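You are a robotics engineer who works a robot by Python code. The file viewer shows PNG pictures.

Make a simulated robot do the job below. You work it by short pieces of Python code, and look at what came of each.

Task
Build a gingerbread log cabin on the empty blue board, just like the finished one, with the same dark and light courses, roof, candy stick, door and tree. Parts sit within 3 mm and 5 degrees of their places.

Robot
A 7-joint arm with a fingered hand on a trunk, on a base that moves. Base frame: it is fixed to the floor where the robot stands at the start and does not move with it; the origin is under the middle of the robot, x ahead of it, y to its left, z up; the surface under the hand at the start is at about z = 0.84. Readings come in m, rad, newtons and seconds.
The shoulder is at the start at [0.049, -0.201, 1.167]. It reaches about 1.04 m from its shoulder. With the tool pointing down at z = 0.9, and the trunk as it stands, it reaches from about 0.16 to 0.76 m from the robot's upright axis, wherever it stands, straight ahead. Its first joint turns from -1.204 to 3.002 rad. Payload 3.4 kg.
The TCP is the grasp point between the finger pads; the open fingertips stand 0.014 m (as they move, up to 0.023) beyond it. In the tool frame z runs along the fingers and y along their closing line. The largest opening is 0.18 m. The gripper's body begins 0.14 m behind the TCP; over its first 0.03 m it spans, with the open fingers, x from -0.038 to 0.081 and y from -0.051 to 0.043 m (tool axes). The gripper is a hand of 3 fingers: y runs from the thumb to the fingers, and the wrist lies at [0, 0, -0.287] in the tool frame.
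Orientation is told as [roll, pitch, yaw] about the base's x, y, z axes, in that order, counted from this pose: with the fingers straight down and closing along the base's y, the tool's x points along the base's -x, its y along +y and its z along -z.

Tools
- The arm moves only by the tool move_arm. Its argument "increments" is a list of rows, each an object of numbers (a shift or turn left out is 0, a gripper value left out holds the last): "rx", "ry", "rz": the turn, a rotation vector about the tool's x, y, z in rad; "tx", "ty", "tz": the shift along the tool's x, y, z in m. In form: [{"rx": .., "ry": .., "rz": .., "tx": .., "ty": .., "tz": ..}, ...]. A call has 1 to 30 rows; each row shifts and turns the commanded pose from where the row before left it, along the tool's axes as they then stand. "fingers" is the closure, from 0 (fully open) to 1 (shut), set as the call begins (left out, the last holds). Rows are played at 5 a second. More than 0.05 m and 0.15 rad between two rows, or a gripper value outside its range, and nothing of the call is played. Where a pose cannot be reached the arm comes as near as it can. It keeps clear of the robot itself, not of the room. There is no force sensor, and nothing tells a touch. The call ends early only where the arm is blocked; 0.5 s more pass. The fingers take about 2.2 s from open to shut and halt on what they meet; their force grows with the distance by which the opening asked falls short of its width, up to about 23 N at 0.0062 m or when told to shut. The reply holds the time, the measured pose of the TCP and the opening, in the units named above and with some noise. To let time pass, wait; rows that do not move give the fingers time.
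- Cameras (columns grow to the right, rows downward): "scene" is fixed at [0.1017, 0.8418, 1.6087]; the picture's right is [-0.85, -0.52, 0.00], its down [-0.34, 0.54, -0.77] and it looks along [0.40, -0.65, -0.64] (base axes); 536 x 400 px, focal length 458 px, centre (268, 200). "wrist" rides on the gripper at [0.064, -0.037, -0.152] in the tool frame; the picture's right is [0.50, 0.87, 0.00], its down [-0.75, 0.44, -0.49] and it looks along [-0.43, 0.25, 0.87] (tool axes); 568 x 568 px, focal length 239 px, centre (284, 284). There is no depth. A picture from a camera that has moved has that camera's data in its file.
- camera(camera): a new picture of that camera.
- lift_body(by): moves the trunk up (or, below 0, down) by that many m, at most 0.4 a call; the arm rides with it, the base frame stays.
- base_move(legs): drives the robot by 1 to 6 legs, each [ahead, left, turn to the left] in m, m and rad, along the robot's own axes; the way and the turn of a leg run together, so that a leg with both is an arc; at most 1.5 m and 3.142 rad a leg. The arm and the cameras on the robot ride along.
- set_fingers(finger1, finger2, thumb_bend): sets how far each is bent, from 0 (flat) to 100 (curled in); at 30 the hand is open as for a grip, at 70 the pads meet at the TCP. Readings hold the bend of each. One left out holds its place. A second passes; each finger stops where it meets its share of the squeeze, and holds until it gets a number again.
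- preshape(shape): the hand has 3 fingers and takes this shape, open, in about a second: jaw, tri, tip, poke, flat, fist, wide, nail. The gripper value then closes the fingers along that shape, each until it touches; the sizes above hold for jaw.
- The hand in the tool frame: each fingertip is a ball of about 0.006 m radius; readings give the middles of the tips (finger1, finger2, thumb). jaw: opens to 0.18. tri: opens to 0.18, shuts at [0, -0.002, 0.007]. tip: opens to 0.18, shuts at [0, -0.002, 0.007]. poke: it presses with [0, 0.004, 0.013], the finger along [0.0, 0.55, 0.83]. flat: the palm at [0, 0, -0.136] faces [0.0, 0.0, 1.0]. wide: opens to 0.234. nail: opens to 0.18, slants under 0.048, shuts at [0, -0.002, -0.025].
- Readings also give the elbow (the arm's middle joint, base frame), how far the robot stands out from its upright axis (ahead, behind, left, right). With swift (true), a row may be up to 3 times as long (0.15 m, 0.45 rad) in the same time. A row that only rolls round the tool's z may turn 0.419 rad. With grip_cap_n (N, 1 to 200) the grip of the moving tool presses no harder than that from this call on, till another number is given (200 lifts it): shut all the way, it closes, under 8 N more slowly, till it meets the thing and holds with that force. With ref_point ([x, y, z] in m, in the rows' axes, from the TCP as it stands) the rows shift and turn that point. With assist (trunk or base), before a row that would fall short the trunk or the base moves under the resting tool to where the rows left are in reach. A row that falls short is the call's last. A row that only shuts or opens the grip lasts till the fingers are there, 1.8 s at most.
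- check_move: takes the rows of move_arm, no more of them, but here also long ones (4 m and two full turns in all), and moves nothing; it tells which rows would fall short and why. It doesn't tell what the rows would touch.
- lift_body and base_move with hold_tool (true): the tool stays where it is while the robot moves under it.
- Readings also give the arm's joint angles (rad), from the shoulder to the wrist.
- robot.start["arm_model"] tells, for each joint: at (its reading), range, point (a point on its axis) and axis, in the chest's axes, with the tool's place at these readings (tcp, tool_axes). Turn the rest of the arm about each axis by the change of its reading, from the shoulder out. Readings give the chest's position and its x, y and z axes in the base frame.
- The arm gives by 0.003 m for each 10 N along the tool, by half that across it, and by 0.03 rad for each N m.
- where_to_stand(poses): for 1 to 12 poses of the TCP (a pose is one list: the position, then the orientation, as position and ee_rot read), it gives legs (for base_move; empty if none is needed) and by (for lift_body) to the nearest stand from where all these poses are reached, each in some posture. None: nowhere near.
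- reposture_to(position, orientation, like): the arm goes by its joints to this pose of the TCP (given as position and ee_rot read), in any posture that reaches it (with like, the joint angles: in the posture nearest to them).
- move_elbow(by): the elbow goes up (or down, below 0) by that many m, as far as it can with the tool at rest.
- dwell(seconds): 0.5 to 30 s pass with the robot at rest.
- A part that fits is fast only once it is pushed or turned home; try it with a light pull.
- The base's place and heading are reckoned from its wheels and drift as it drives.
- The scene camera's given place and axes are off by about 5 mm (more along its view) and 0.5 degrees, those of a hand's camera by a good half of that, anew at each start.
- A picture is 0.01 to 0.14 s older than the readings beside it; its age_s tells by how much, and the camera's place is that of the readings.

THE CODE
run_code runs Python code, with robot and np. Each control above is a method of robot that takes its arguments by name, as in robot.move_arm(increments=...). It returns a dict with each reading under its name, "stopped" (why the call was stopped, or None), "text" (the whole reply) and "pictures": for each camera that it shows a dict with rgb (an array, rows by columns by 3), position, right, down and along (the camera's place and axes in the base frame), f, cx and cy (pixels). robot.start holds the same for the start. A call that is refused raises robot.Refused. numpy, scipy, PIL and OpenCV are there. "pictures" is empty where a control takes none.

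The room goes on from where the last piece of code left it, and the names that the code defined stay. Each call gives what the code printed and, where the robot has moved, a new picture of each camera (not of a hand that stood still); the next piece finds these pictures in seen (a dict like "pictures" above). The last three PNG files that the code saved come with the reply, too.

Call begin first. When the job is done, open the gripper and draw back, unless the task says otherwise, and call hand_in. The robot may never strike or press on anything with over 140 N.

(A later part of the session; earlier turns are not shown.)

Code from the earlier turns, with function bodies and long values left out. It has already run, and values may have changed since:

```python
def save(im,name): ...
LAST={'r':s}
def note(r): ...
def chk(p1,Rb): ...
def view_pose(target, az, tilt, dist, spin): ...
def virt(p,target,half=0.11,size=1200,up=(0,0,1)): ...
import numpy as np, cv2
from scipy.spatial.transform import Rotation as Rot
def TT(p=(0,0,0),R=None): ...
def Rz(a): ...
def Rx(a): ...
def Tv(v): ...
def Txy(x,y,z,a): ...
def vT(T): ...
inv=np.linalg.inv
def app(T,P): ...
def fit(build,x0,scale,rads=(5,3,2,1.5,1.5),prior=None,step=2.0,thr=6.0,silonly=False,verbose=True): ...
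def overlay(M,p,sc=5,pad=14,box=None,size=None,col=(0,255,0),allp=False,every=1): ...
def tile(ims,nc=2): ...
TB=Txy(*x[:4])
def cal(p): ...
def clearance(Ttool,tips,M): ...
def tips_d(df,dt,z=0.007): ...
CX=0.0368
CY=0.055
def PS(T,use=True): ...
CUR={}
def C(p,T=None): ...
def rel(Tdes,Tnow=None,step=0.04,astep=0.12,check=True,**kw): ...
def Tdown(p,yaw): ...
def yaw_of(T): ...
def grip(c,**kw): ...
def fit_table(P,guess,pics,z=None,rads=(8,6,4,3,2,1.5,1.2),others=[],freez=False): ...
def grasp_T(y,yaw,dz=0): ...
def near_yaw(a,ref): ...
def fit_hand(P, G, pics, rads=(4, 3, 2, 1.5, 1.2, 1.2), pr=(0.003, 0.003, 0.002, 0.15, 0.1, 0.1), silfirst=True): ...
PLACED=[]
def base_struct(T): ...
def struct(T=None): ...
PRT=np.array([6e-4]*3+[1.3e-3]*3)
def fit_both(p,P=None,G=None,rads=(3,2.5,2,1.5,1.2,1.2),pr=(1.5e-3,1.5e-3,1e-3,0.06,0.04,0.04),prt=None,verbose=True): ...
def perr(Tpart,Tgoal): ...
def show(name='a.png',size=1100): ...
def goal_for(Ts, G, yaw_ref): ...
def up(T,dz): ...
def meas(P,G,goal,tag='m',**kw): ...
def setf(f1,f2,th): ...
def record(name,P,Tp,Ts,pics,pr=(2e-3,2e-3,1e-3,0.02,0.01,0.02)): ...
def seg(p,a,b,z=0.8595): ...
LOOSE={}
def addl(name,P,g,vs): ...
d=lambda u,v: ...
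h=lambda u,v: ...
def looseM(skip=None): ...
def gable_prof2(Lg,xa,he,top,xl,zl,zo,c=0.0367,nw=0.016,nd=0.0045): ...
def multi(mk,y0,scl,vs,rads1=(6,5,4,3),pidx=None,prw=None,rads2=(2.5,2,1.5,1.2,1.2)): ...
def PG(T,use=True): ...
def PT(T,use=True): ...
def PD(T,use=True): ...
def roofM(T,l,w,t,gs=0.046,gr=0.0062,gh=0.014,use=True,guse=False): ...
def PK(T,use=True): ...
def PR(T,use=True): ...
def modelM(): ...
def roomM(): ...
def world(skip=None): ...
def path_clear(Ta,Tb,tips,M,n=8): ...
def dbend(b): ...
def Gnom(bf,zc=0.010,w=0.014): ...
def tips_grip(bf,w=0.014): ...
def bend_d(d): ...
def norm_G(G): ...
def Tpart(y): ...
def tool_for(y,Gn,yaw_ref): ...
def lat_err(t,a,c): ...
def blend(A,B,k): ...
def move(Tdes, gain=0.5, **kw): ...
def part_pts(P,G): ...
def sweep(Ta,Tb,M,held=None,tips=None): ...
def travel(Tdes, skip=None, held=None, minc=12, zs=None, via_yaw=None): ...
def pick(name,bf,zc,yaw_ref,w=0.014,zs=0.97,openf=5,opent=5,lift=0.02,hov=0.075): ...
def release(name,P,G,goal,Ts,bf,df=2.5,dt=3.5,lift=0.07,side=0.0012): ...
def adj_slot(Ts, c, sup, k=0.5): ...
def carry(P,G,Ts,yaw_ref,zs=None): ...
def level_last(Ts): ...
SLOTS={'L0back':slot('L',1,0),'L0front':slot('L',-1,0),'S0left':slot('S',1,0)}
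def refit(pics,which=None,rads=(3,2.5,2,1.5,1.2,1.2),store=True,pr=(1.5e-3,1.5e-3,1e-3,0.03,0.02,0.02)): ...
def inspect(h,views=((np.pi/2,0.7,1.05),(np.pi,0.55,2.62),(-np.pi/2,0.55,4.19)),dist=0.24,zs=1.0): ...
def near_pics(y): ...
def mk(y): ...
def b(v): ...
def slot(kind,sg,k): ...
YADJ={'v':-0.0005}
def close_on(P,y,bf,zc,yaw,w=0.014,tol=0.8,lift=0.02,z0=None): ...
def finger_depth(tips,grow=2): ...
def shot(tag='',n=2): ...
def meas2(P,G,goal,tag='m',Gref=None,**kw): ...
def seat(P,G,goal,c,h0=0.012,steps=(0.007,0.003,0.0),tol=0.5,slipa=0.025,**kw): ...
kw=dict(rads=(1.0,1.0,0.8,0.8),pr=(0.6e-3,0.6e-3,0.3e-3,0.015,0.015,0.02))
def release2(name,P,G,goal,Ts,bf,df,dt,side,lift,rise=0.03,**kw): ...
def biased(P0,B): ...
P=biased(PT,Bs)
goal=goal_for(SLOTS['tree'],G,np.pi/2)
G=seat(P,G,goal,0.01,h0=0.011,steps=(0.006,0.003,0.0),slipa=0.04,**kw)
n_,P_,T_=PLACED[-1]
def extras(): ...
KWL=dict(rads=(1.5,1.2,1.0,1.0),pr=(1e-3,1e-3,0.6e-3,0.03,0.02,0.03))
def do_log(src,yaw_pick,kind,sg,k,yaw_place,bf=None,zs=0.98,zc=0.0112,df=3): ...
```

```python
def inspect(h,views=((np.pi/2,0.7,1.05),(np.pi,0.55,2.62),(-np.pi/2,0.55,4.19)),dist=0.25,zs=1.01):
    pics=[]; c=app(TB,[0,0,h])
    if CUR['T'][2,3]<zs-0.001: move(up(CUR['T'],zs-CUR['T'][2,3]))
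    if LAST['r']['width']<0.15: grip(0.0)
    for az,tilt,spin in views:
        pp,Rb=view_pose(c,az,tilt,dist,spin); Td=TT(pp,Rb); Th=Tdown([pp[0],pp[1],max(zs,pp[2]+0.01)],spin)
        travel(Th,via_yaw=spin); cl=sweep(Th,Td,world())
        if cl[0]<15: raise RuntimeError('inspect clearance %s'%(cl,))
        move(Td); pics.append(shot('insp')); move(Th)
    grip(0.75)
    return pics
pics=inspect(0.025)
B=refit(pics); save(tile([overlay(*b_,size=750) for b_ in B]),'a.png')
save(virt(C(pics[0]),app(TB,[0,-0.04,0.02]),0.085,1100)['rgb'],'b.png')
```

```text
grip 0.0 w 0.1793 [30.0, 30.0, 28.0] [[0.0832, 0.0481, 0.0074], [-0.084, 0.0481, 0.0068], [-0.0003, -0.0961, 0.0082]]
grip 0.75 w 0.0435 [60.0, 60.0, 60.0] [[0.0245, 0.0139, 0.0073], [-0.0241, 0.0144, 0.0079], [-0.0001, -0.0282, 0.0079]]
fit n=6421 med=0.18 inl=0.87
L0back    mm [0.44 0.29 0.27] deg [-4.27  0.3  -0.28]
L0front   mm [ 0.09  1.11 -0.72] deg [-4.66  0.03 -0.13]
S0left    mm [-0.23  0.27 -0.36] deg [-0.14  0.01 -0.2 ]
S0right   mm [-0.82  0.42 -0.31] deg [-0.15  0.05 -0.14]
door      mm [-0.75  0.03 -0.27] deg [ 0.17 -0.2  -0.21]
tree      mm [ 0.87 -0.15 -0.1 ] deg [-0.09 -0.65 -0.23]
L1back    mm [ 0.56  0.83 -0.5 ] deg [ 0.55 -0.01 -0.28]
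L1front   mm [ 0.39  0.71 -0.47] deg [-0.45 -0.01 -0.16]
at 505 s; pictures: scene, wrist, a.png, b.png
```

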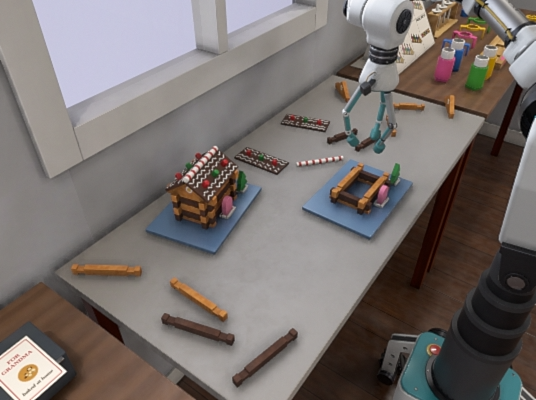

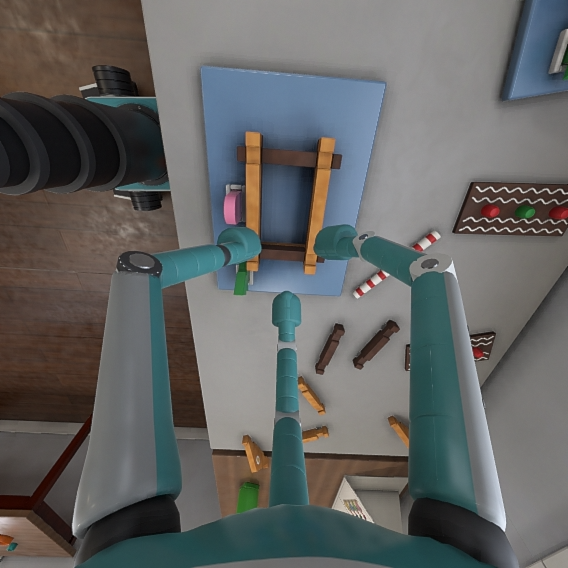

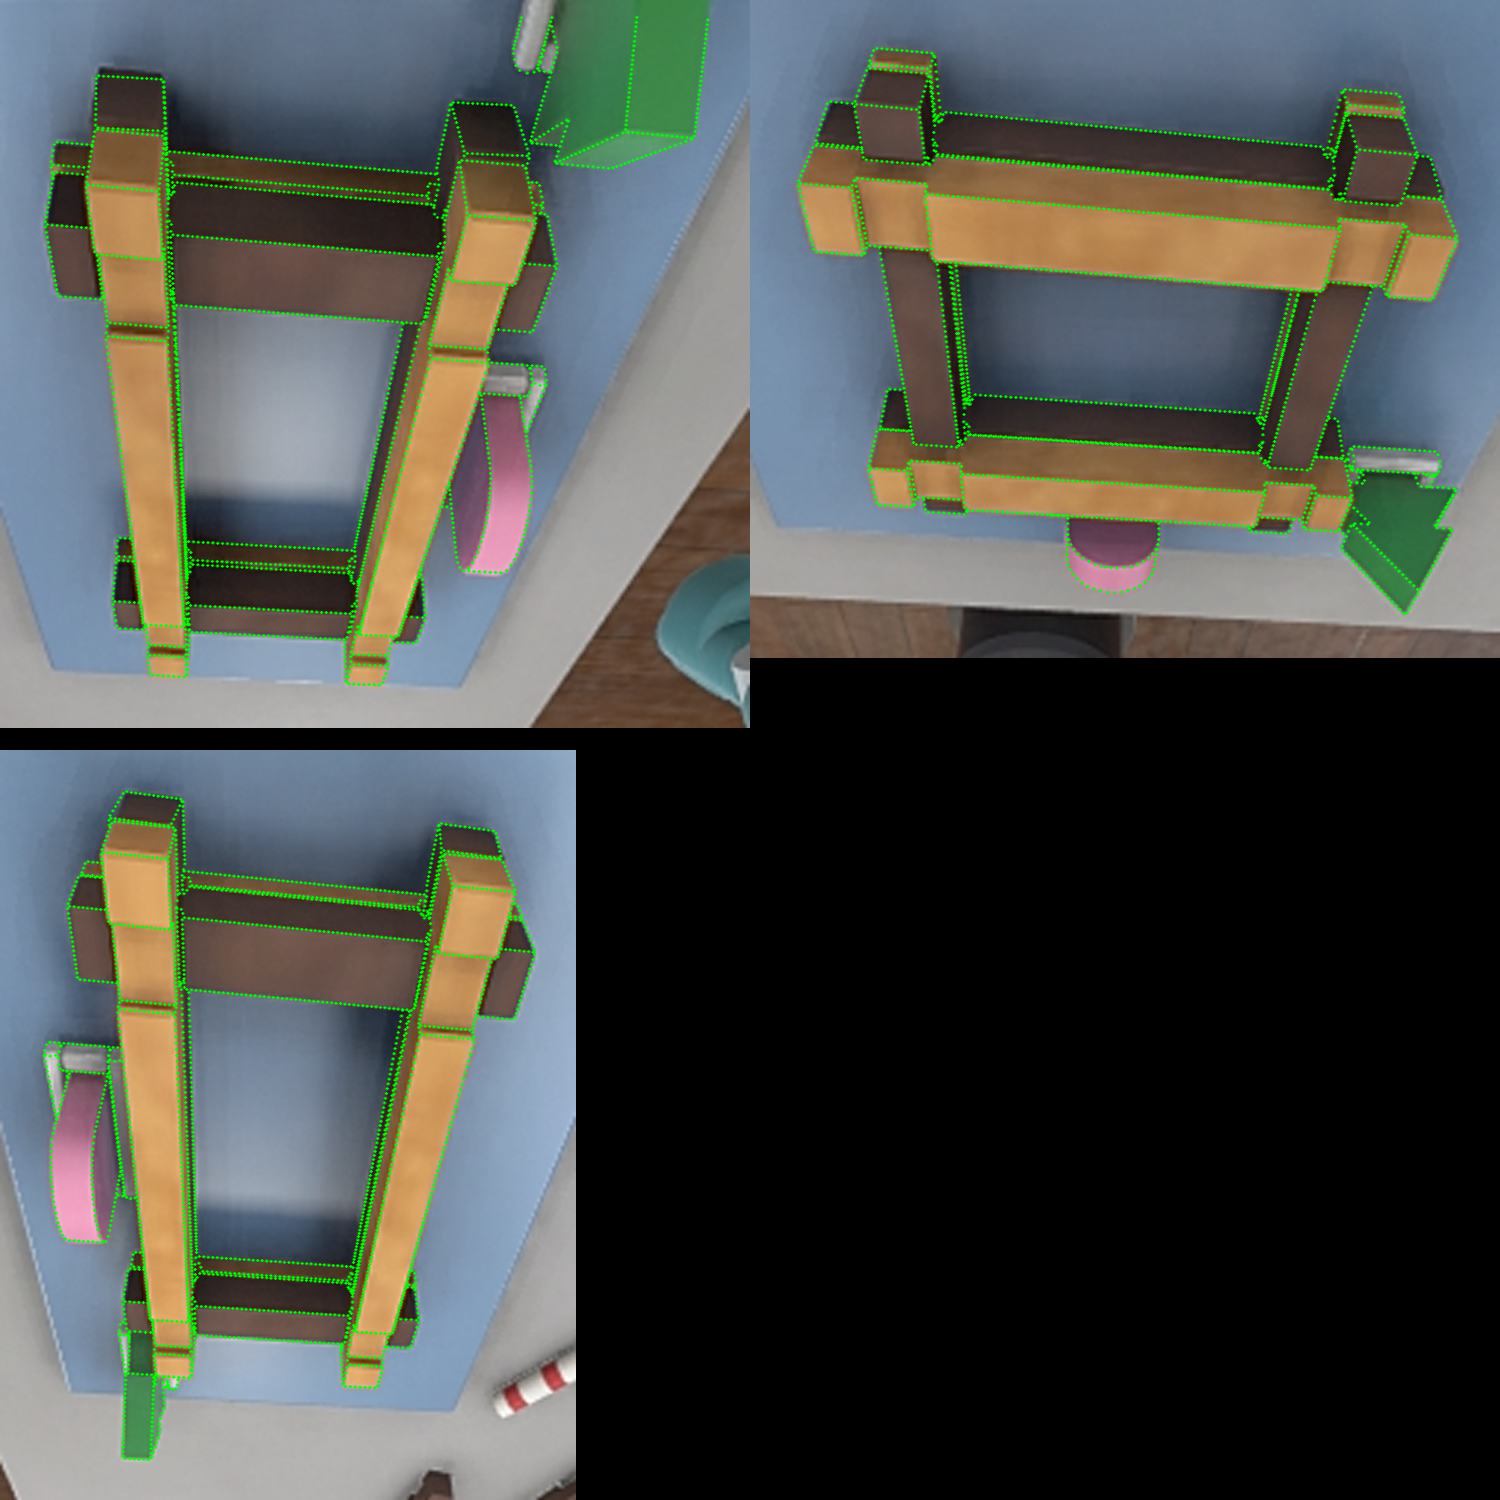

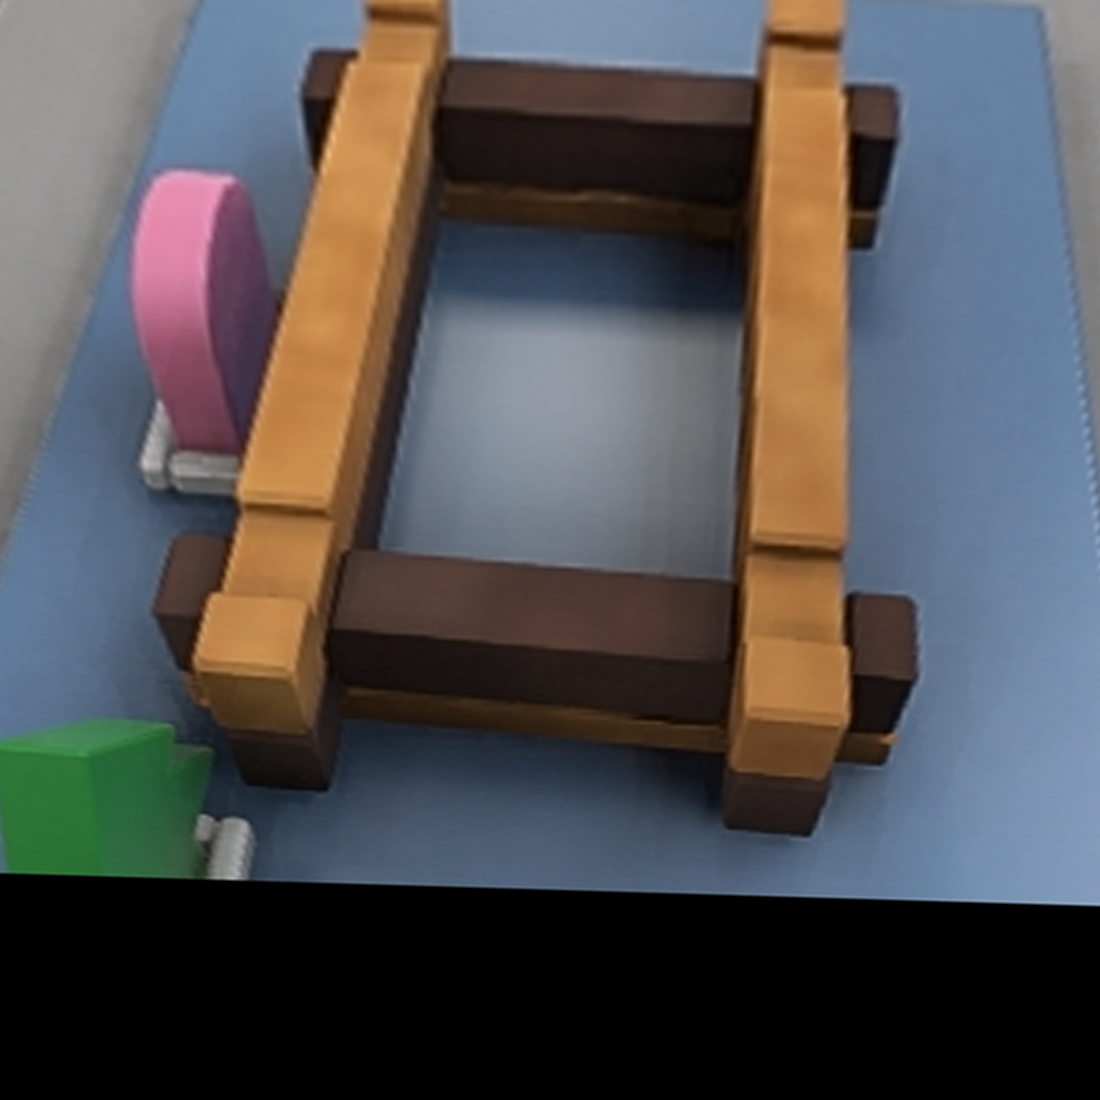

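```python
def refit(pics,free=(),rads=(2.5,2,1.5,1.2,1.2),store=True):
    m=len(PLACED); n=len(pics); S=base_struct(TB); T0s=[]; ws=[]
    for nm,P_,T in PLACED:
        if nm[0] in 'LS' and nm not in free:
            t,a=perr(T,SLOTS[nm]); T=SLOTS[nm]@Txy(t[0]/1000,t[1]/1000,-0.0003,np.radians(a[2])); ws.append([1e-3,1e-3,1e-4,5e-4,5e-4,0.02])
        else: ws.append([1.5e-3,1.5e-3,1e-3,0.03,0.02,0.02])
        T0s.append(T)
    def b(v):
        M=list(S)
        for j in range(m): M+=PLACED[j][1](TB@T0s[j]@Tv(v[6*j:6*j+6]))
        return [(M,C(p,p['T0']@Tv(v[6*m+6*k:6*m+6*k+6]))) for k,p in enumerate(pics)]
    w=np.r_[np.ravel(ws),np.tile(PRT,n)]; scl=np.r_[np.tile([1e-3]*3+[1e-2]*3,m),np.tile([1e-3]*3+[4e-3]*3,n)]
    v,info=fit(b,np.zeros(6*(m+n)),scl,rads=rads,prior=lambda v:v/w,step=1.5)
    B=b(v)
    for j in range(m):
        nm,P_,T=PLACED[j]; T2=T0s[j]@Tv(v[6*j:6*j+6]); t,a=perr(T2,SLOTS[nm]); print('%-9s'%nm,'mm',t.round(2),'deg',a.round(2))
        if store:
            if nm[0] in 'LS' and abs(t[2])<1.2 and np.abs(a[:2]).max()<1.6: T2=SLOTS[nm]@Txy(t[0]/1000,t[1]/1000,t[2]/2000,np.radians(a[2]))
            PLACED[j]=(nm,P_,T2)
    return B
B=refit(pics,free=('L1back','L1front'))
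def seat(P,G,goal,c,h0=0.012,steps=(0.007,0.003,0.0005),tol=0.5,slipa=0.025,**kw):
    for it in range(8):
        move(up(goal,h0)@inv(G),step=0.006,gain=0.7 if it==0 else 0.4); G,t,a=meas(P,G,goal,'align',verbose=False,**kw); CUR['G']=G
        if it>0 and lat_err(t,a,c)<tol+0.04*it and abs(t[2]-h0*1000)<1.2: break
    else: raise RuntimeError('no alignment')
    Gs=G.copy()
    for hh in steps:
        move(up(goal,hh)@inv(G),step=0.0025,gain=0.35); G,t,a=meas(P,G,goal,'down%.0f'%(hh*1000),verbose=False,**kw); CUR['G']=G
        slip=vT(inv(Gs)@G)
        if hh>0.001 and (abs(slip[2])>0.0012 or abs(slip[4])>slipa or lat_err(t,a,c)>1.5): show(); raise RuntimeError('check: slip %s'%slip)
    for it in range(2):
        if t[2]>1.3 or lat_err(t,a,c)>0.9:
            move(up(goal,steps[-1])@inv(G),step=0.0025,gain=0.5); G,t,a=meas(P,G,goal,'down',verbose=False,**kw); CUR['G']=G
    return G
do_log('LS1',2.09,'S',1,1,np.pi)
```

```text
fit n=6366 med=0.18 inl=0.86
L0back    mm [-0.06 -0.08 -0.3 ] deg [-0.   -0.   -0.33]
L0front   mm [ 0.14  0.56 -0.35] deg [-0.    0.   -0.15]
S0left    mm [-0.23  0.28 -0.31] deg [-0.    0.   -0.19]
S0right   mm [-0.84  0.45 -0.29] deg [-0.    0.   -0.16]
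door      mm [-0.72  0.03 -0.22] deg [ 0.18 -0.33 -0.09]
tree      mm [ 0.97 -0.06 -0.15] deg [ 0.04 -0.81 -0.32]
L1back    mm [ 0.57  0.86 -0.52] deg [ 0.53 -0.02 -0.29]
L1front   mm [ 0.42  0.72 -0.44] deg [-0.43 -0.02 -0.16]
setf [62.0, 62.0, 60.0] [[20.2, 12.0, 6.4], [-21.4, 11.7, 7.6], [-0.1, -28.2, 7.9]] w 0.0308 None
LS1 yaw 2.09 approach clearance (49.2, 1)
table fit [ 0.4532 -0.4485 -1.0533  0.8497] n 198 med 0.08 inl 0.86
table fit [ 0.4537 -0.4498 -1.0531  0.8501] n 270 med 0.10 inl 0.92
table fit [ 0.4533 -0.4486 -1.0526  0.8499] n 296 med 0.11 inl 0.89
  err [ 0.8  0.7 -1.1  0.3 -1.1  3.6]
table fit [ 0.4529 -0.4486 -1.053   0.8499] n 297 med 0.11 inl 0.90
  err [ 0.1  0.5  0.4  1.3 -1.6  3.7]
in hand mm [-0.81 -3.66 13.02] deg [-9.6   2.82 -0.34] n 374 med 0.14 inl 0.77 sd [ 0.19  0.12  0.56  7.23 10.24  2.26]
  bias [  -0.7   -1.9   -2.2 -165.9   51.5   -5.3]
setf [65.0, 65.0, 63.0] [[15.1, 8.6, 7.1], [-14.7, 9.5, 7.1], [-0.4, -21.8, 7.5]] w 0.02 None
setf [67.0, 67.0, 64.0] [[11.3, 7.2, 6.7], [-10.4, 6.5, 7.4], [0.8, -20.0, 7.8]] w 0.0141 None
setf [67.0, 67.0, 68.0] [[10.7, 6.8, 8.5], [-12.0, 6.8, 7.5], [0.2, -14.7, 9.1]] w 0.0103 None
in hand mm [-0.53 -3.71 12.61] deg [ 0.02  1.63 -0.48] n 343 med 0.17 inl 0.92 sd [ 0.18  0.07  0.64  9.2  10.48  2.08]
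in hand mm [-0.08 -3.99 11.73] deg [-0.76  2.9  -0.67] n 351 med 0.11 inl 0.95 sd [0.13 0.11 0.47 8.   8.14 2.24]
[67.0, 67.0, 68.0] [[0.0107, 0.0068, 0.0085], [-0.012, 0.0068, 0.0075], [0.0002, -0.0147, 0.0091]]
support offsets mm [[-0.59, 0.57], [-0.57, 0.42]]
seat clearance (np.float64(2.3), 73, 1, 39)
 corr [-0.6 -0.3 -0.4  0.1 -0.1  0.1] struct n1054 med 0.20 in 0.88 held n348 med 0.16 in 0.98
m part-goal mm [-1.3   0.04 60.03] deg [-0.19  0.14  0.07] | hand [ 0.3 -5.4 10. ] [ 6.7  0.7 -0.5]
 corr [-0.8  0.4  0.4  0.4  0.3 -0.2] struct n1121 med 0.20 in 0.85 held n336 med 0.16 in 0.98
m part-goal mm [-0.1  -0.02 27.06] deg [ 0.28 -0.04 -0.01] | hand [ 0.3 -5.4  9.9] [ 6.9  0.7 -0.5]
door/tree clearance (31.4, 0)
align part-goal mm [ 0.3  -0.25 11.88] deg [-0.02 -0.21 -0.1 ] | hand [ 0.4 -5.5  9.8] [ 7.   0.8 -0.6]
align part-goal mm [ 0.06 -0.17 11.96] deg [ 0.07 -0.22 -0.07] | hand [ 0.4 -5.5  9.9] [ 7.   0.7 -0.5]
down7 part-goal mm [-0.17 -0.22  7.25] deg [-0.46  0.41  0.09] | hand [ 0.5 -5.5  9.6] [ 6.8  0.9 -0.3]
down3 part-goal mm [-0.03 -0.39  3.83] deg [-1.45 -0.75  0.18] | hand [ 0.5 -5.6  9.6] [ 5.5  0.1 -0.3]
down0 part-goal mm [-0.08 -0.2   2.77] deg [-6.36 -0.62  0.38] | hand [ 0.2 -5.7  9.1] [-0.6 -0.7 -0.3]
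down part-goal mm [ 0.02  0.41 -0.01] deg [ 0.09 -0.46  1.08] | hand [ 0.4 -5.9  9.1] [-0.7 -1.1  1.1]
down part-goal mm [-0.18  0.1  -0.1 ] deg [ 0.08 -0.87  0.55] | hand [ 0.5 -6.1  9.1] [-0.6 -1.8  1.5]
setf [64.0, 64.0, 63.0] [[17.2, 9.7, 8.4], [-16.9, 10.0, 6.5], [0.1, -21.8, 7.1]] w 0.0216 None
released part-goal mm [-0.22 -0.04 -0.66] deg [-0.87 -0.56  0.23] | hand [-0.  -6.3  8.9] [-1.5 -1.6  1.2]
clear (np.float64(1.5), 0, 2, 64)
RECORD S1left mm [-0.35  1.56  0.02] deg [ 0.56 -0.55  1.56] med 0.28 inl 0.73
at 543 s; pictures: scene, wrist, a.png
```

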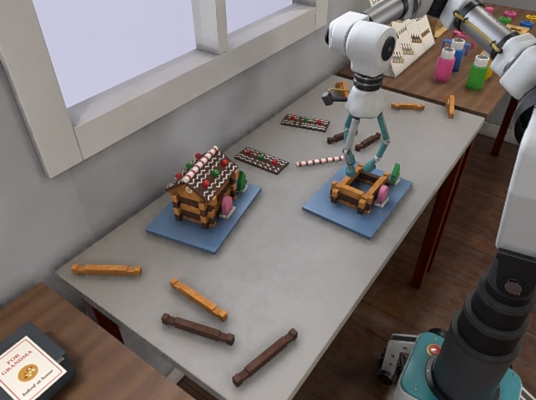

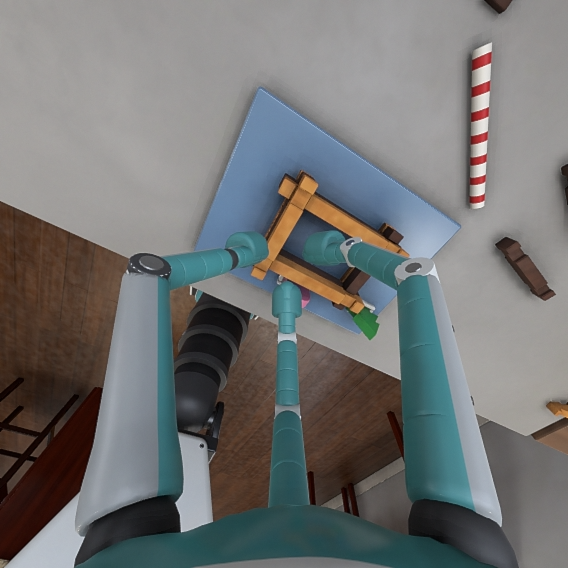

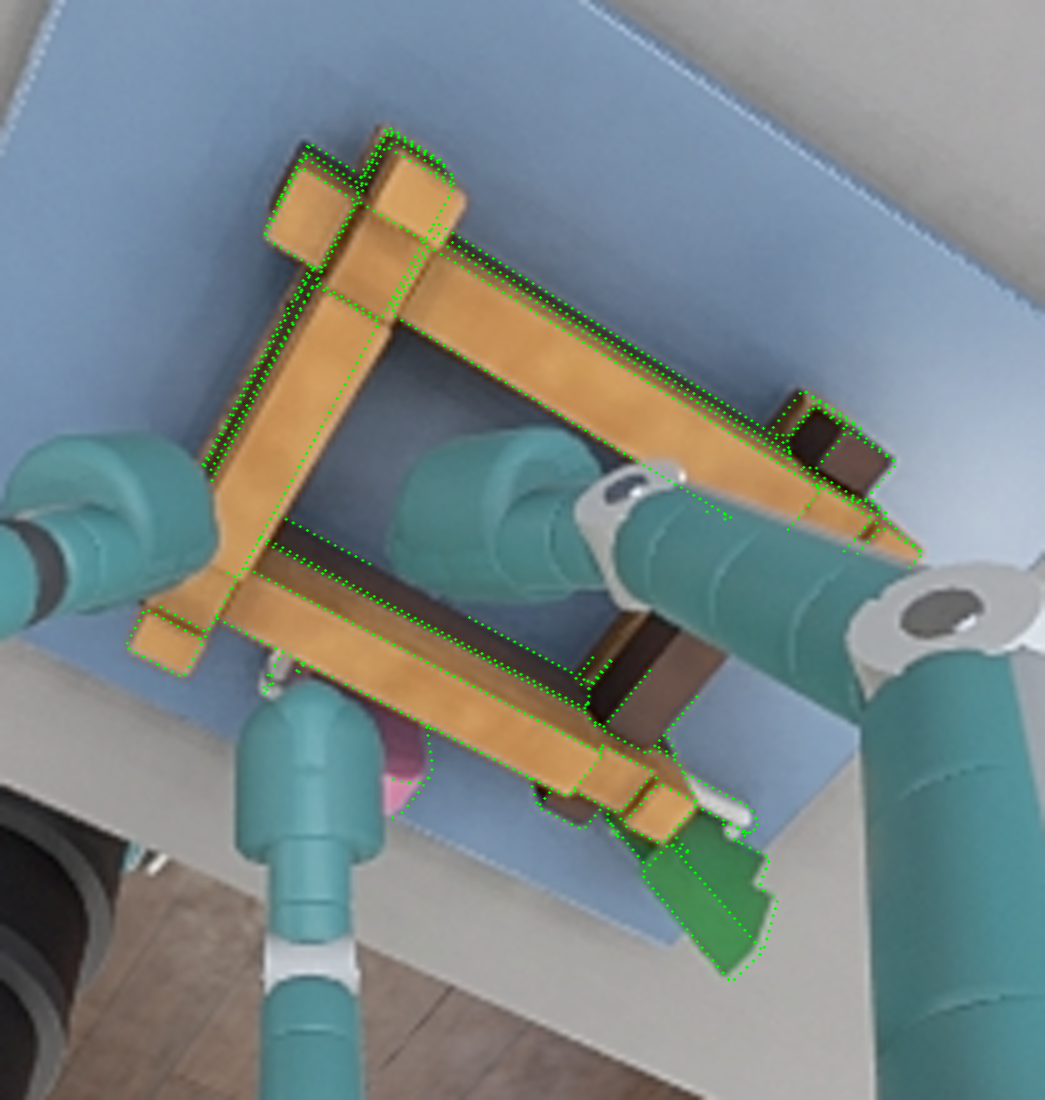

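```python
PLACED[-1]=('S1left',PS,SLOTS['S1left']@TT([-0.0003,0.0003,0]))
pics=inspect(0.03)
B=refit(pics,free=('L1back','L1front','S1left'),rads=(3,2.5,2,1.5,1.2,1.2)); save(tile([overlay(*b_,size=750) for b_ in B]),'a.png')
save(virt(C(pics[2]),app(TB,[0,0.04,0.025]),0.085,1100)['rgb'],'b.png')
```

```text
grip 0.0 w 0.1801 [30.0, 30.0, 28.0] [[0.0846, 0.0482, 0.0068], [-0.0841, 0.0479, 0.008], [-0.0007, -0.0961, 0.0075]]
grip 0.75 w 0.0456 [60.0, 60.0, 60.0] [[0.0263, 0.0145, 0.0063], [-0.0245, 0.0141, 0.0072], [0.0003, -0.0286, 0.0065]]
fit n=6546 med=0.18 inl=0.88
L0back    mm [-0.68 -0.02 -0.31] deg [-0.   -0.   -0.34]
L0front   mm [-0.58  0.49 -0.35] deg [-0.   -0.   -0.29]
S0left    mm [-0.22 -1.26 -0.28] deg [ 0.    0.   -0.08]
S0right   mm [-0.76 -1.05 -0.29] deg [ 0.    0.   -0.01]
door      mm [-0.54  0.07 -0.1 ] deg [ 0.37 -0.35 -0.26]
tree      mm [ 1.06 -0.01 -0.18] deg [ 0.09 -0.83 -0.47]
L1back    mm [-1.58  0.77 -0.65] deg [ 0.49 -0.01 -0.2 ]
L1front   mm [-1.59  0.85 -0.6 ] deg [-0.48  0.06 -0.05]
S1left    mm [-0.73 -2.43 -0.69] deg [-0.    0.21 -0.01]
at 573 s; pictures: scene, wrist, a.png, b.png
```

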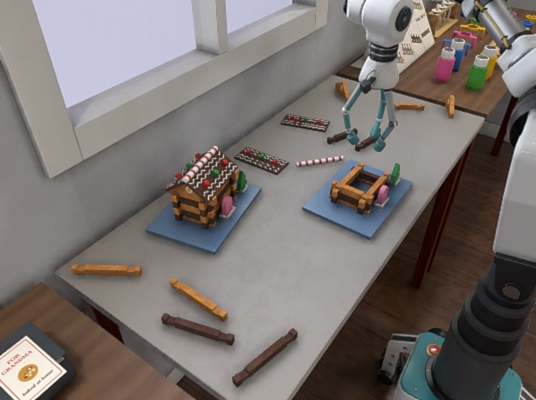

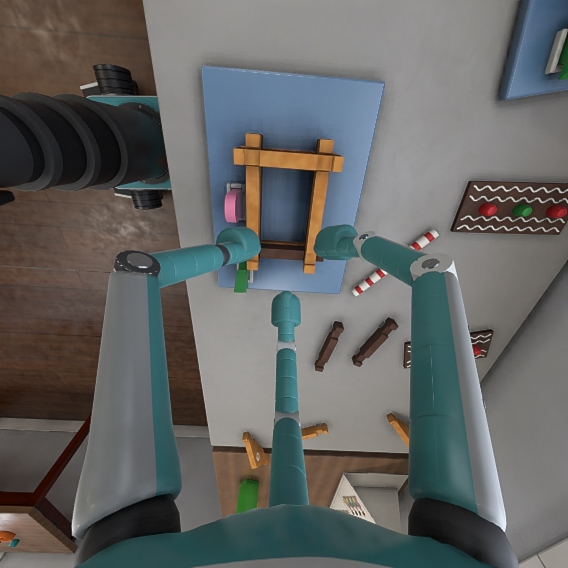

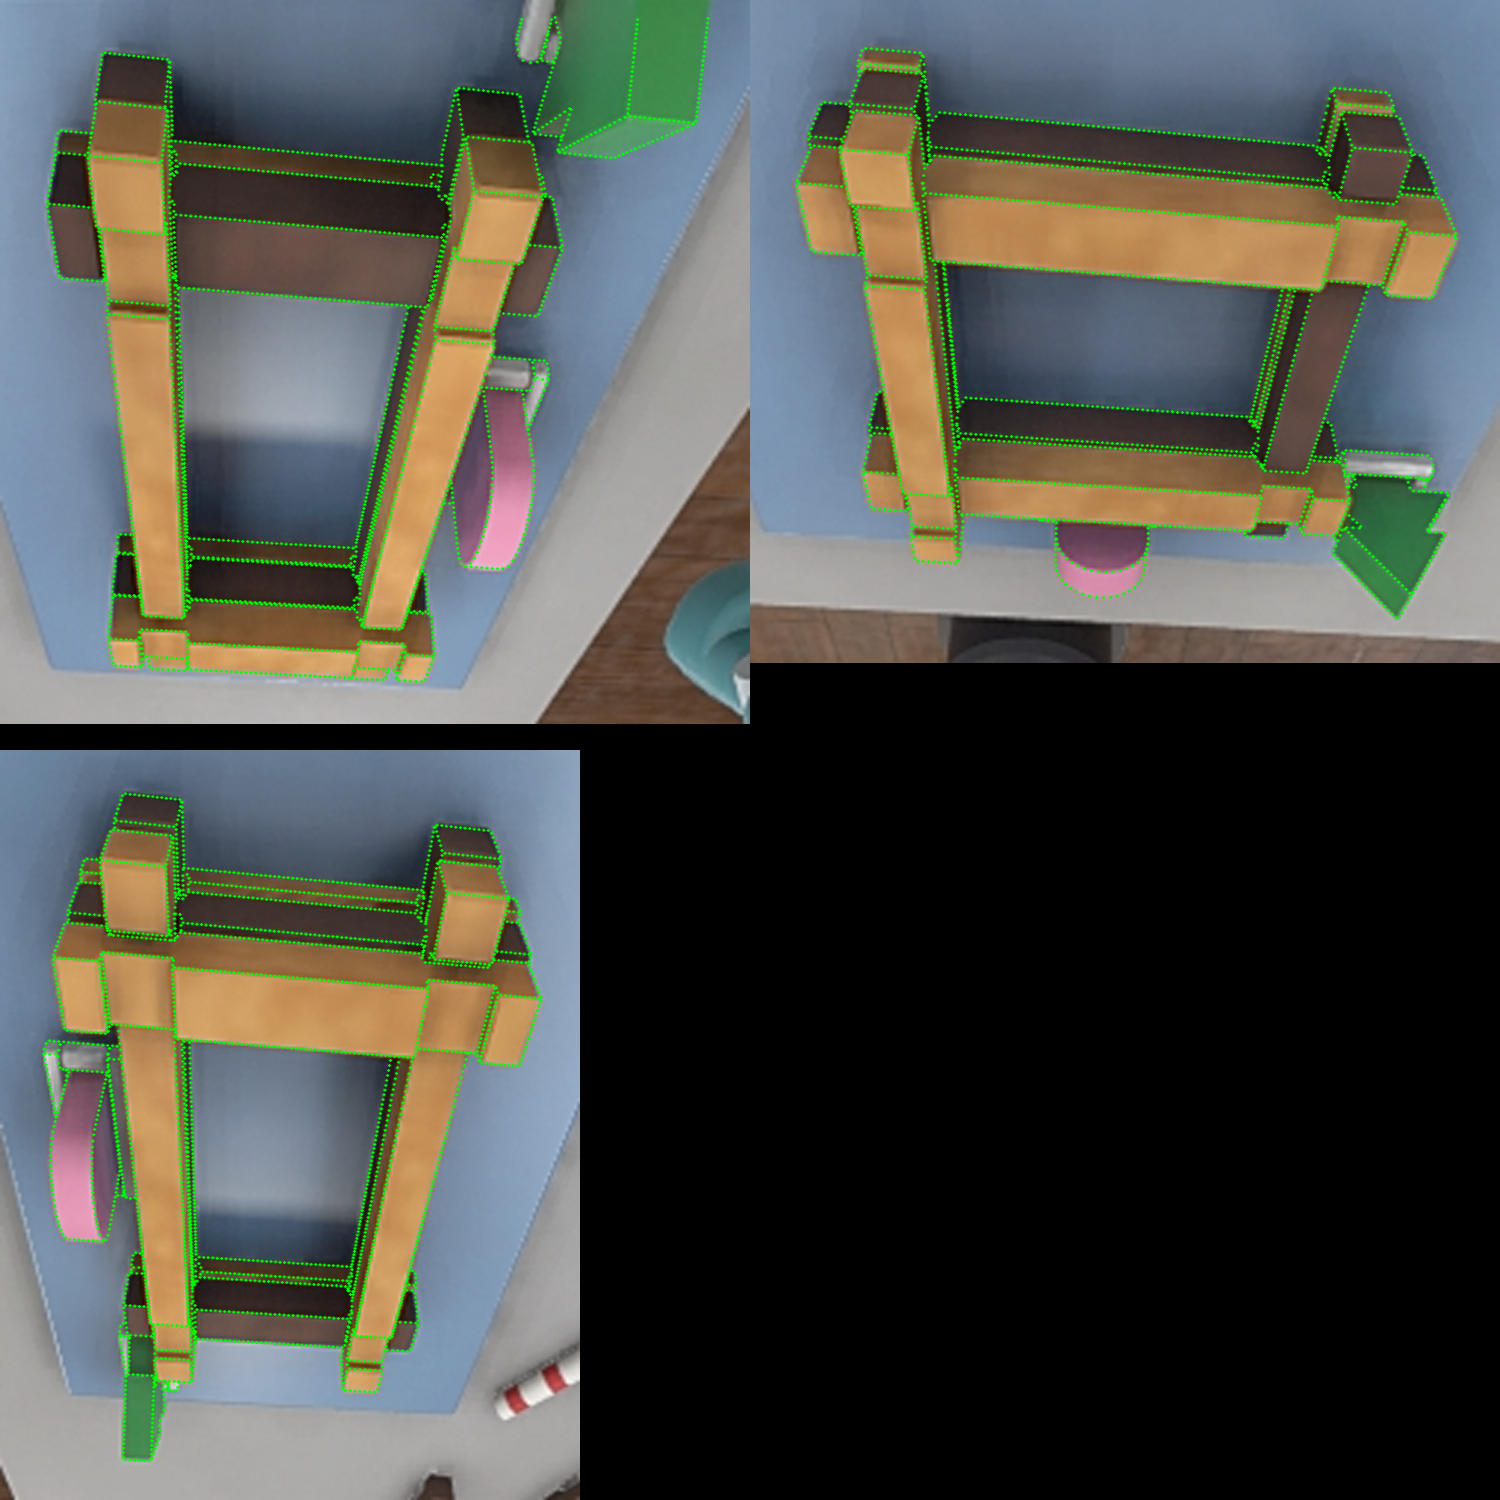

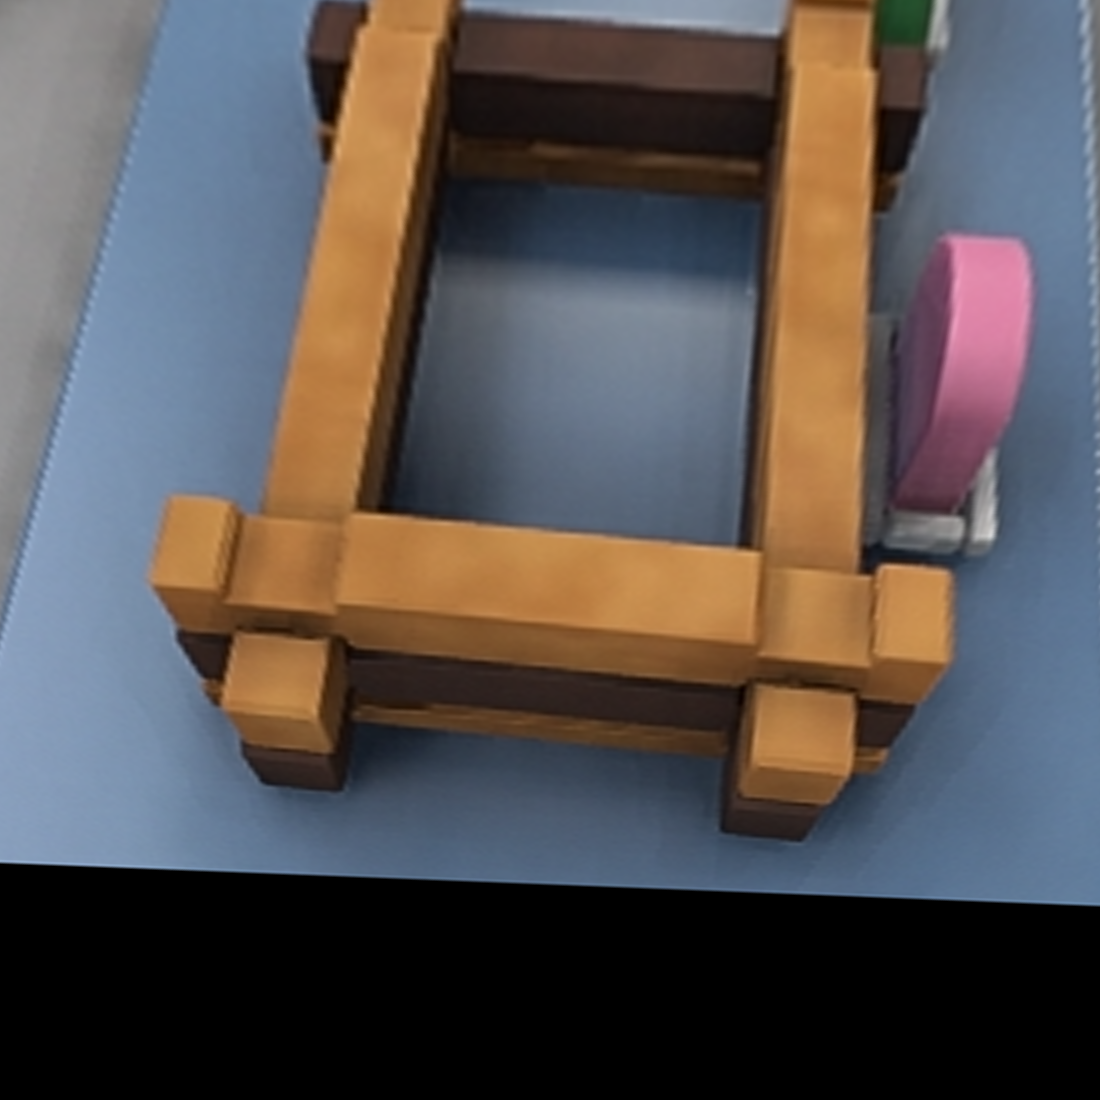

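```python
def layer_of(T): return min(8.5,max(0,T[2,3]/0.01005))
def struct_shear(sx,sy):
    M=base_struct(TB); top=max(layer_of(T) for n,_,T in PLACED if n not in('door','tree'))
    for n,P_,T in PLACED:
        f=0 if n in('door','tree') else layer_of(T)/top
        M+=P_(TB@TT([sx*f,sy*f,0])@T)
    return M
def fit_both(p,P=None,G=None,rads=(3,2.5,2,1.5,1.2,1.2),pr=(1.5e-3,1.5e-3,1e-3,0.06,0.04,0.04),prt=None,verbose=True):
    nS=len(struct()); prt=PRT if prt is None else prt; cache={}
    def b(v):
        key=(v[6],v[7])
        if key not in cache: cache[key]=struct_shear(*key)
        T=p['T0']@Tv(v[:6]); return [(cache[key]+(P(T@G@Tv(v[8:])) if P else []),C(p,T))]
    n=14 if P else 8; w=np.r_[prt,0.7e-3,0.7e-3,pr][:n]; scl=np.array([1e-3]*3+[4e-3]*3+[1e-3]*2+[1e-3]*3+[2e-2,1e-2,1e-2])[:n]
    v=np.zeros(n)
    if len(rads)>4: v,info=fit(b,v,scl,rads=rads[:-4],prior=lambda v:v/w,silonly=True,verbose=False,step=1.5)
    v,info=fit(b,v,scl,rads=rads[-4:],prior=lambda v:v/w,verbose=False,step=1.5)
    T=p['T0']@Tv(v[:6]); p['tool']=T; CUR['T']=T; G2=G@Tv(v[8:]) if P else None
    m=info['ms'][0]; k=m['o'][:,4]; e=abs(info['e']); held=k>=nS; CUR['shear']=v[6:8].copy()
    CUR['q']='corr %s lean %s s%.2f'%((v[:3]*1000).round(1),(v[6:8]*1000).round(1),(e[~held]<.7).mean())+(' h%.2f'%(e[held]<.7).mean() if P else '')
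    CUR['M']=b(v)[0]
    return T,G2
def meas(P,G,goal,tag='m',**kw):
    p=shot(tag); T,G=fit_both(p,P,G,**kw); t,a=perr(T@G,goal)
    print(tag,'mm',t.round(1),'deg',a.round(1),'| hand',(G[:3,3]*1000).round(1),np.degrees(Rot.from_matrix(Rx(np.pi).T@G[:3,:3]).as_euler('xyz')).round(1),'|',CUR['q'])
    return G,t,a
def plane_fit(pics,names=None,sd=1e-3,rads=(2.5,2,1.5,1.2,1.2),store=True,show_=True):
    idx=[i for i,(n,_,_) in enumerate(PLACED) if n not in('door','tree') and (names is None or n in names)]; m=len(idx); n=len(pics)
    S=base_struct(TB)
    for i,(nm,P_,T) in enumerate(PLACED):
        if i not in idx: S+=P_(TB@T)
    def mk(v,j): T=PLACED[idx[j]][2]; return TT([v[3*j],v[3*j+1],0])@T@TT(R=Rz(v[3*j+2]))
    def b(v):
        M=list(S)
        for j,i in enumerate(idx): M+=PLACED[i][1](TB@mk(v,j))
        return [(M,C(p,p['T0']@Tv(v[3*m+6*k:3*m+6*k+6]))) for k,p in enumerate(pics)]
    w=np.r_[np.tile([sd,sd,0.006],m),np.tile(PRT,n)]; scl=np.r_[np.tile([1e-3,1e-3,1e-2],m),np.tile([1e-3]*3+[4e-3]*3,n)]
    v,info=fit(b,np.zeros(3*m+6*n),scl,rads=rads,prior=lambda v:v/w,step=1.5,verbose=False)
    CUR['M']=b(v)[-1]; new=[mk(v,j) for j in range(m)]; out={}
    if pics[-1] is CUR['p']: CUR['T']=pics[-1]['T0']@Tv(v[-6:])
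    for j,i in enumerate(idx):
        nm=PLACED[i][0]; out[nm]=((new[j][:2,3]-SLOTS[nm][:2,3])*1000).round(1)
        if store: PLACED[i]=(nm,PLACED[i][1],new[j])
    if show_: print(' '.join('%s%s'%(k,v_) for k,v_ in out.items()),'corr',(v[-6:-3]*1000).round(1),'inl %.2f'%info['inl'])
    return out
Tl=TB@PLACED[-1][2]; Gn=TT([0,-0.0075,0.0112],Rx(np.pi))
Td=goal_for(PLACED[-1][2],Gn,np.pi)@inv(Gn)
setf(64.5,64.5,60); print(clearance(Td,LAST['r']['fingertips'],struct()))
travel(up(Td,0.06),zs=0.98); p=shot('fx'); plane_fit([p],store=False)
move(up(Td,0.02),step=0.015,gain=0.8); p=shot('fx'); plane_fit([p],store=False); print((vT(inv(up(Td,0.02))@CUR['T'])*1000).round(1))
move(up(Td,0.018),step=0.015,gain=0.6); p=shot('fx'); plane_fit([p],store=False); print((vT(inv(up(Td,0.018))@CUR['T'])*1000).round(1))
move(Td,step=0.005,gain=0.5); p=shot('fx'); plane_fit([p],store=False); print((vT(inv(Td)@CUR['T'])*1000).round(1)); show()
```

```text
setf [64.0, 64.0, 60.0] [[17.5, 10.4, 7.0], [-16.9, 10.3, 6.3], [0.3, -28.6, 6.5]] w 0.0282 None
(np.float64(-1.7), 16, 0, 1)
L0back[-0.  -0.3] L0front[-0.6 -0.7] S0left[ 0.1 -1.5] S0right[-0.5 -1.1] L1back[-0.5 -1.5] L1front[-0.7 -1.6] S1left[-0.4 -2.6] corr [-0.2 -0.1  0.2] inl 0.86
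L0back[ 0.  -0.2] L0front[-0.6 -0.8] S0left[ 0.  -1.2] S0right[-0.5 -1. ] L1back[-0.4 -1.3] L1front[-0.8 -1.4] S1left[-0.3 -2.4] corr [0.2 0.3 0.4] inl 0.82
[ 0.5 -0.6 -1.   7.1  0.2 -0.2]
L0back[ 0.1 -0.3] L0front[-0.5 -0.3] S0left[ 0.1 -1.3] S0right[-0.4 -1.1] L1back[-0.4 -1.4] L1front[-0.7 -1.5] S1left[-0.3 -2.5] corr [-0.7  0.1  0.2] inl 0.82
[ 1.3 -0.2 -0.   1.2  4.3  0.8]
L0back[ 0.1 -0.3] L0front[-0.4 -0.3] S0left[-0.1 -1.3] S0right[-0.6 -1. ] L1back[-0.5 -1.3] L1front[-0.7 -1.4] S1left[-0.1 -2.5] corr [-0.5 -0.2  0.1] inl 0.82
[-1.1  0.3  1.6 -1.1 -3.8  0.5]
at 582 s; pictures: scene, wrist, a.png
```

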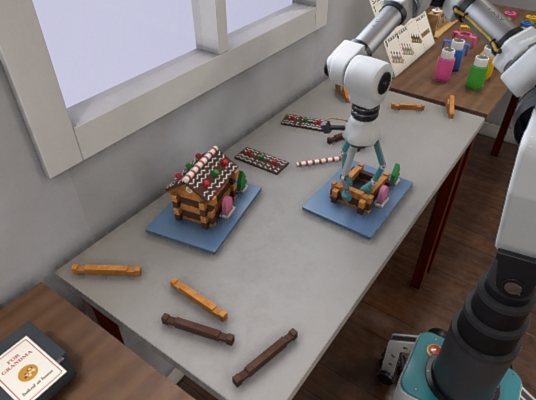

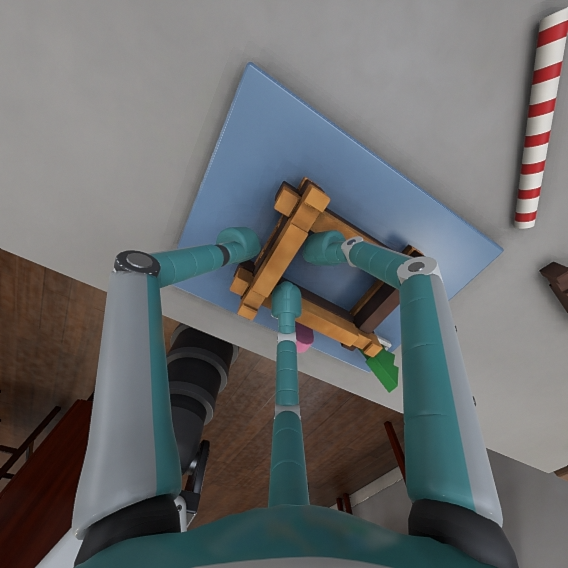

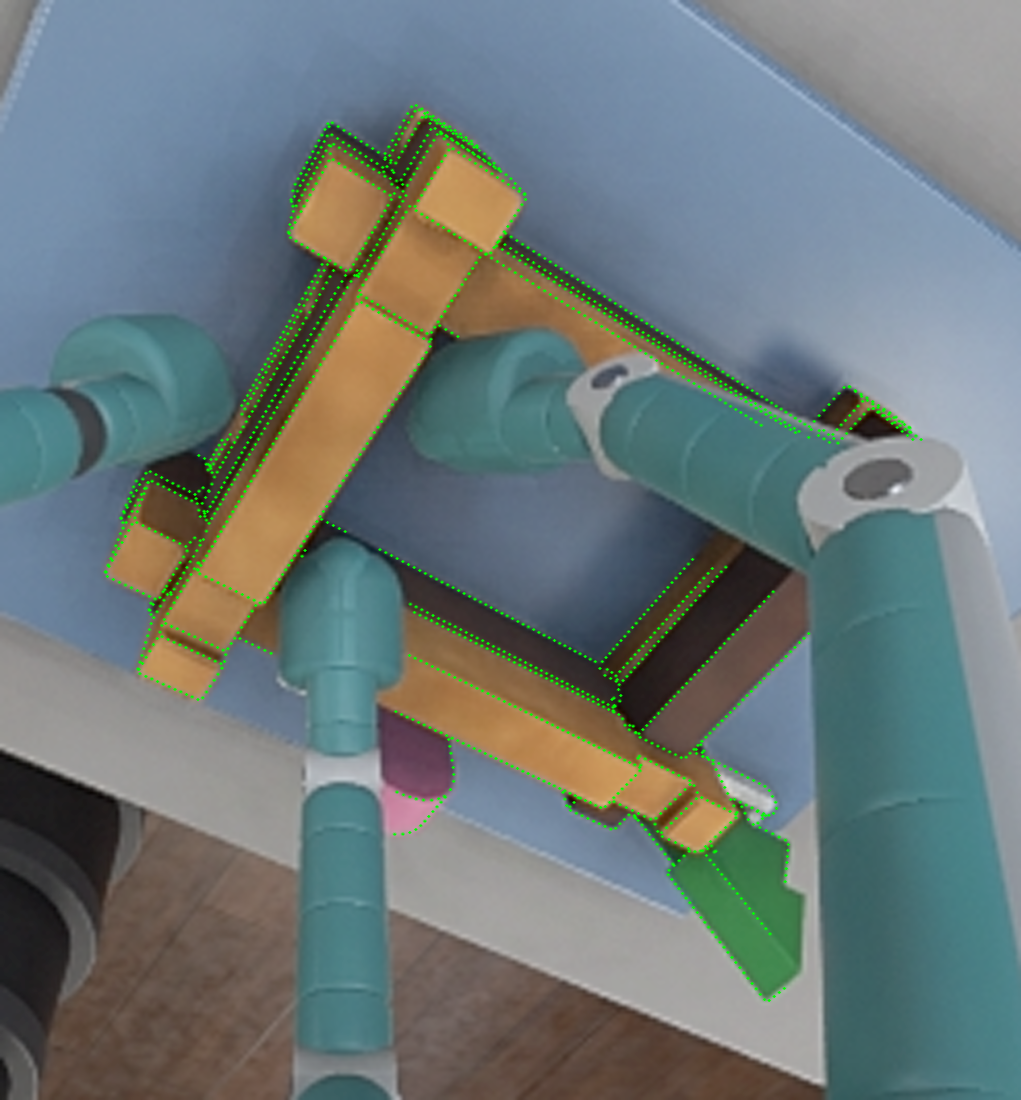

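```python
setf(67,67,60)
move(CUR['T']@TT([0,-0.0015,0]),gain=1.0); p=shot('fx'); o=plane_fit([p]); print((vT(inv(Td)@CUR['T'])*1000).round(1))
b=67
for it in range(7):
    if o['S1left'][1]>0.5: break
    b+=0.6; setf(b,b,60); p=shot('fx'); o=plane_fit([p])
    if b>69.9: break
show()
```

```text
setf [67.0, 67.0, 60.0] [[11.7, 7.6, 7.2], [-11.9, 7.2, 7.5], [0.3, -28.6, 6.5]] w 0.0226 None
L0back[ 0.2 -0.3] L0front[-0.4 -0.2] S0left[-0.  -1.4] S0right[-0.5 -1.1] L1back[-0.4 -1.2] L1front[-0.8 -1.5] S1left[-0.3 -1.8] corr [-0.  -0.2  1.2] inl 0.82
[-0.3 -1.5  1.1 -0.1 -3.5  1.1]
setf [67.0, 67.0, 60.0] [[10.4, 5.0, 6.7], [-11.9, 7.2, 7.5], [0.3, -28.6, 6.5]] w 0.0223 None
L0back[ 0.2 -0.2] L0front[-0.4 -0.2] S0left[-0.  -1.4] S0right[-0.4 -1. ] L1back[-0.4 -1.2] L1front[-0.8 -1.4] S1left[-0.3 -1.8] corr [ 0.1 -0.2  1.3] inl 0.82
setf [68.0, 68.0, 60.0] [[10.3, 6.2, 6.6], [-9.8, 6.1, 6.5], [0.3, -28.6, 6.5]] w 0.0211 None
L0back[ 0.2 -0.2] L0front[-0.4 -0.2] S0left[ 0.  -1.2] S0right[-0.4 -1. ] L1back[-0.4 -1.1] L1front[-0.8 -1.2] S1left[-0.6 -1.2] corr [-0.  -0.2  1.3] inl 0.83
setf [68.0, 68.0, 60.0] [[10.3, 6.2, 6.6], [-9.8, 6.1, 6.5], [0.3, -28.6, 6.5]] w 0.0211 None
L0back[ 0.2 -0.2] L0front[-0.4 -0.2] S0left[ 0.  -1.2] S0right[-0.4 -1. ] L1back[-0.4 -1. ] L1front[-0.8 -1.2] S1left[-0.6 -1.1] corr [ 0.1 -0.3  1.3] inl 0.83
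setf [69.0, 69.0, 60.0] [[7.6, 4.9, 6.7], [-7.4, 4.6, 6.9], [0.3, -28.6, 6.5]] w 0.0196 None
L0back[ 0.1 -0.3] L0front[-0.5 -0.2] S0left[-0.1 -1.2] S0right[-0.4 -1. ] L1back[-0.2 -0.2] L1front[-0.6 -0.2] S1left[-0.1 -0.1] corr [ 0.  -0.2  1.3] inl 0.84
setf [70.0, 70.0, 60.0] [[6.3, 2.8, 7.2], [-5.9, 3.6, 7.0], [0.3, -28.6, 6.5]] w 0.0177 None
L0back[ 0.2 -0.2] L0front[-0.4 -0.7] S0left[-0.1 -1.5] S0right[-0.3 -0. ] L1back[-0.2  1.1] L1front[-0.6  0.9] S1left[-0.3  1.1] corr [ 0.2 -0.2  1.2] inl 0.85
at 592 s; pictures: scene, wrist, a.png
```

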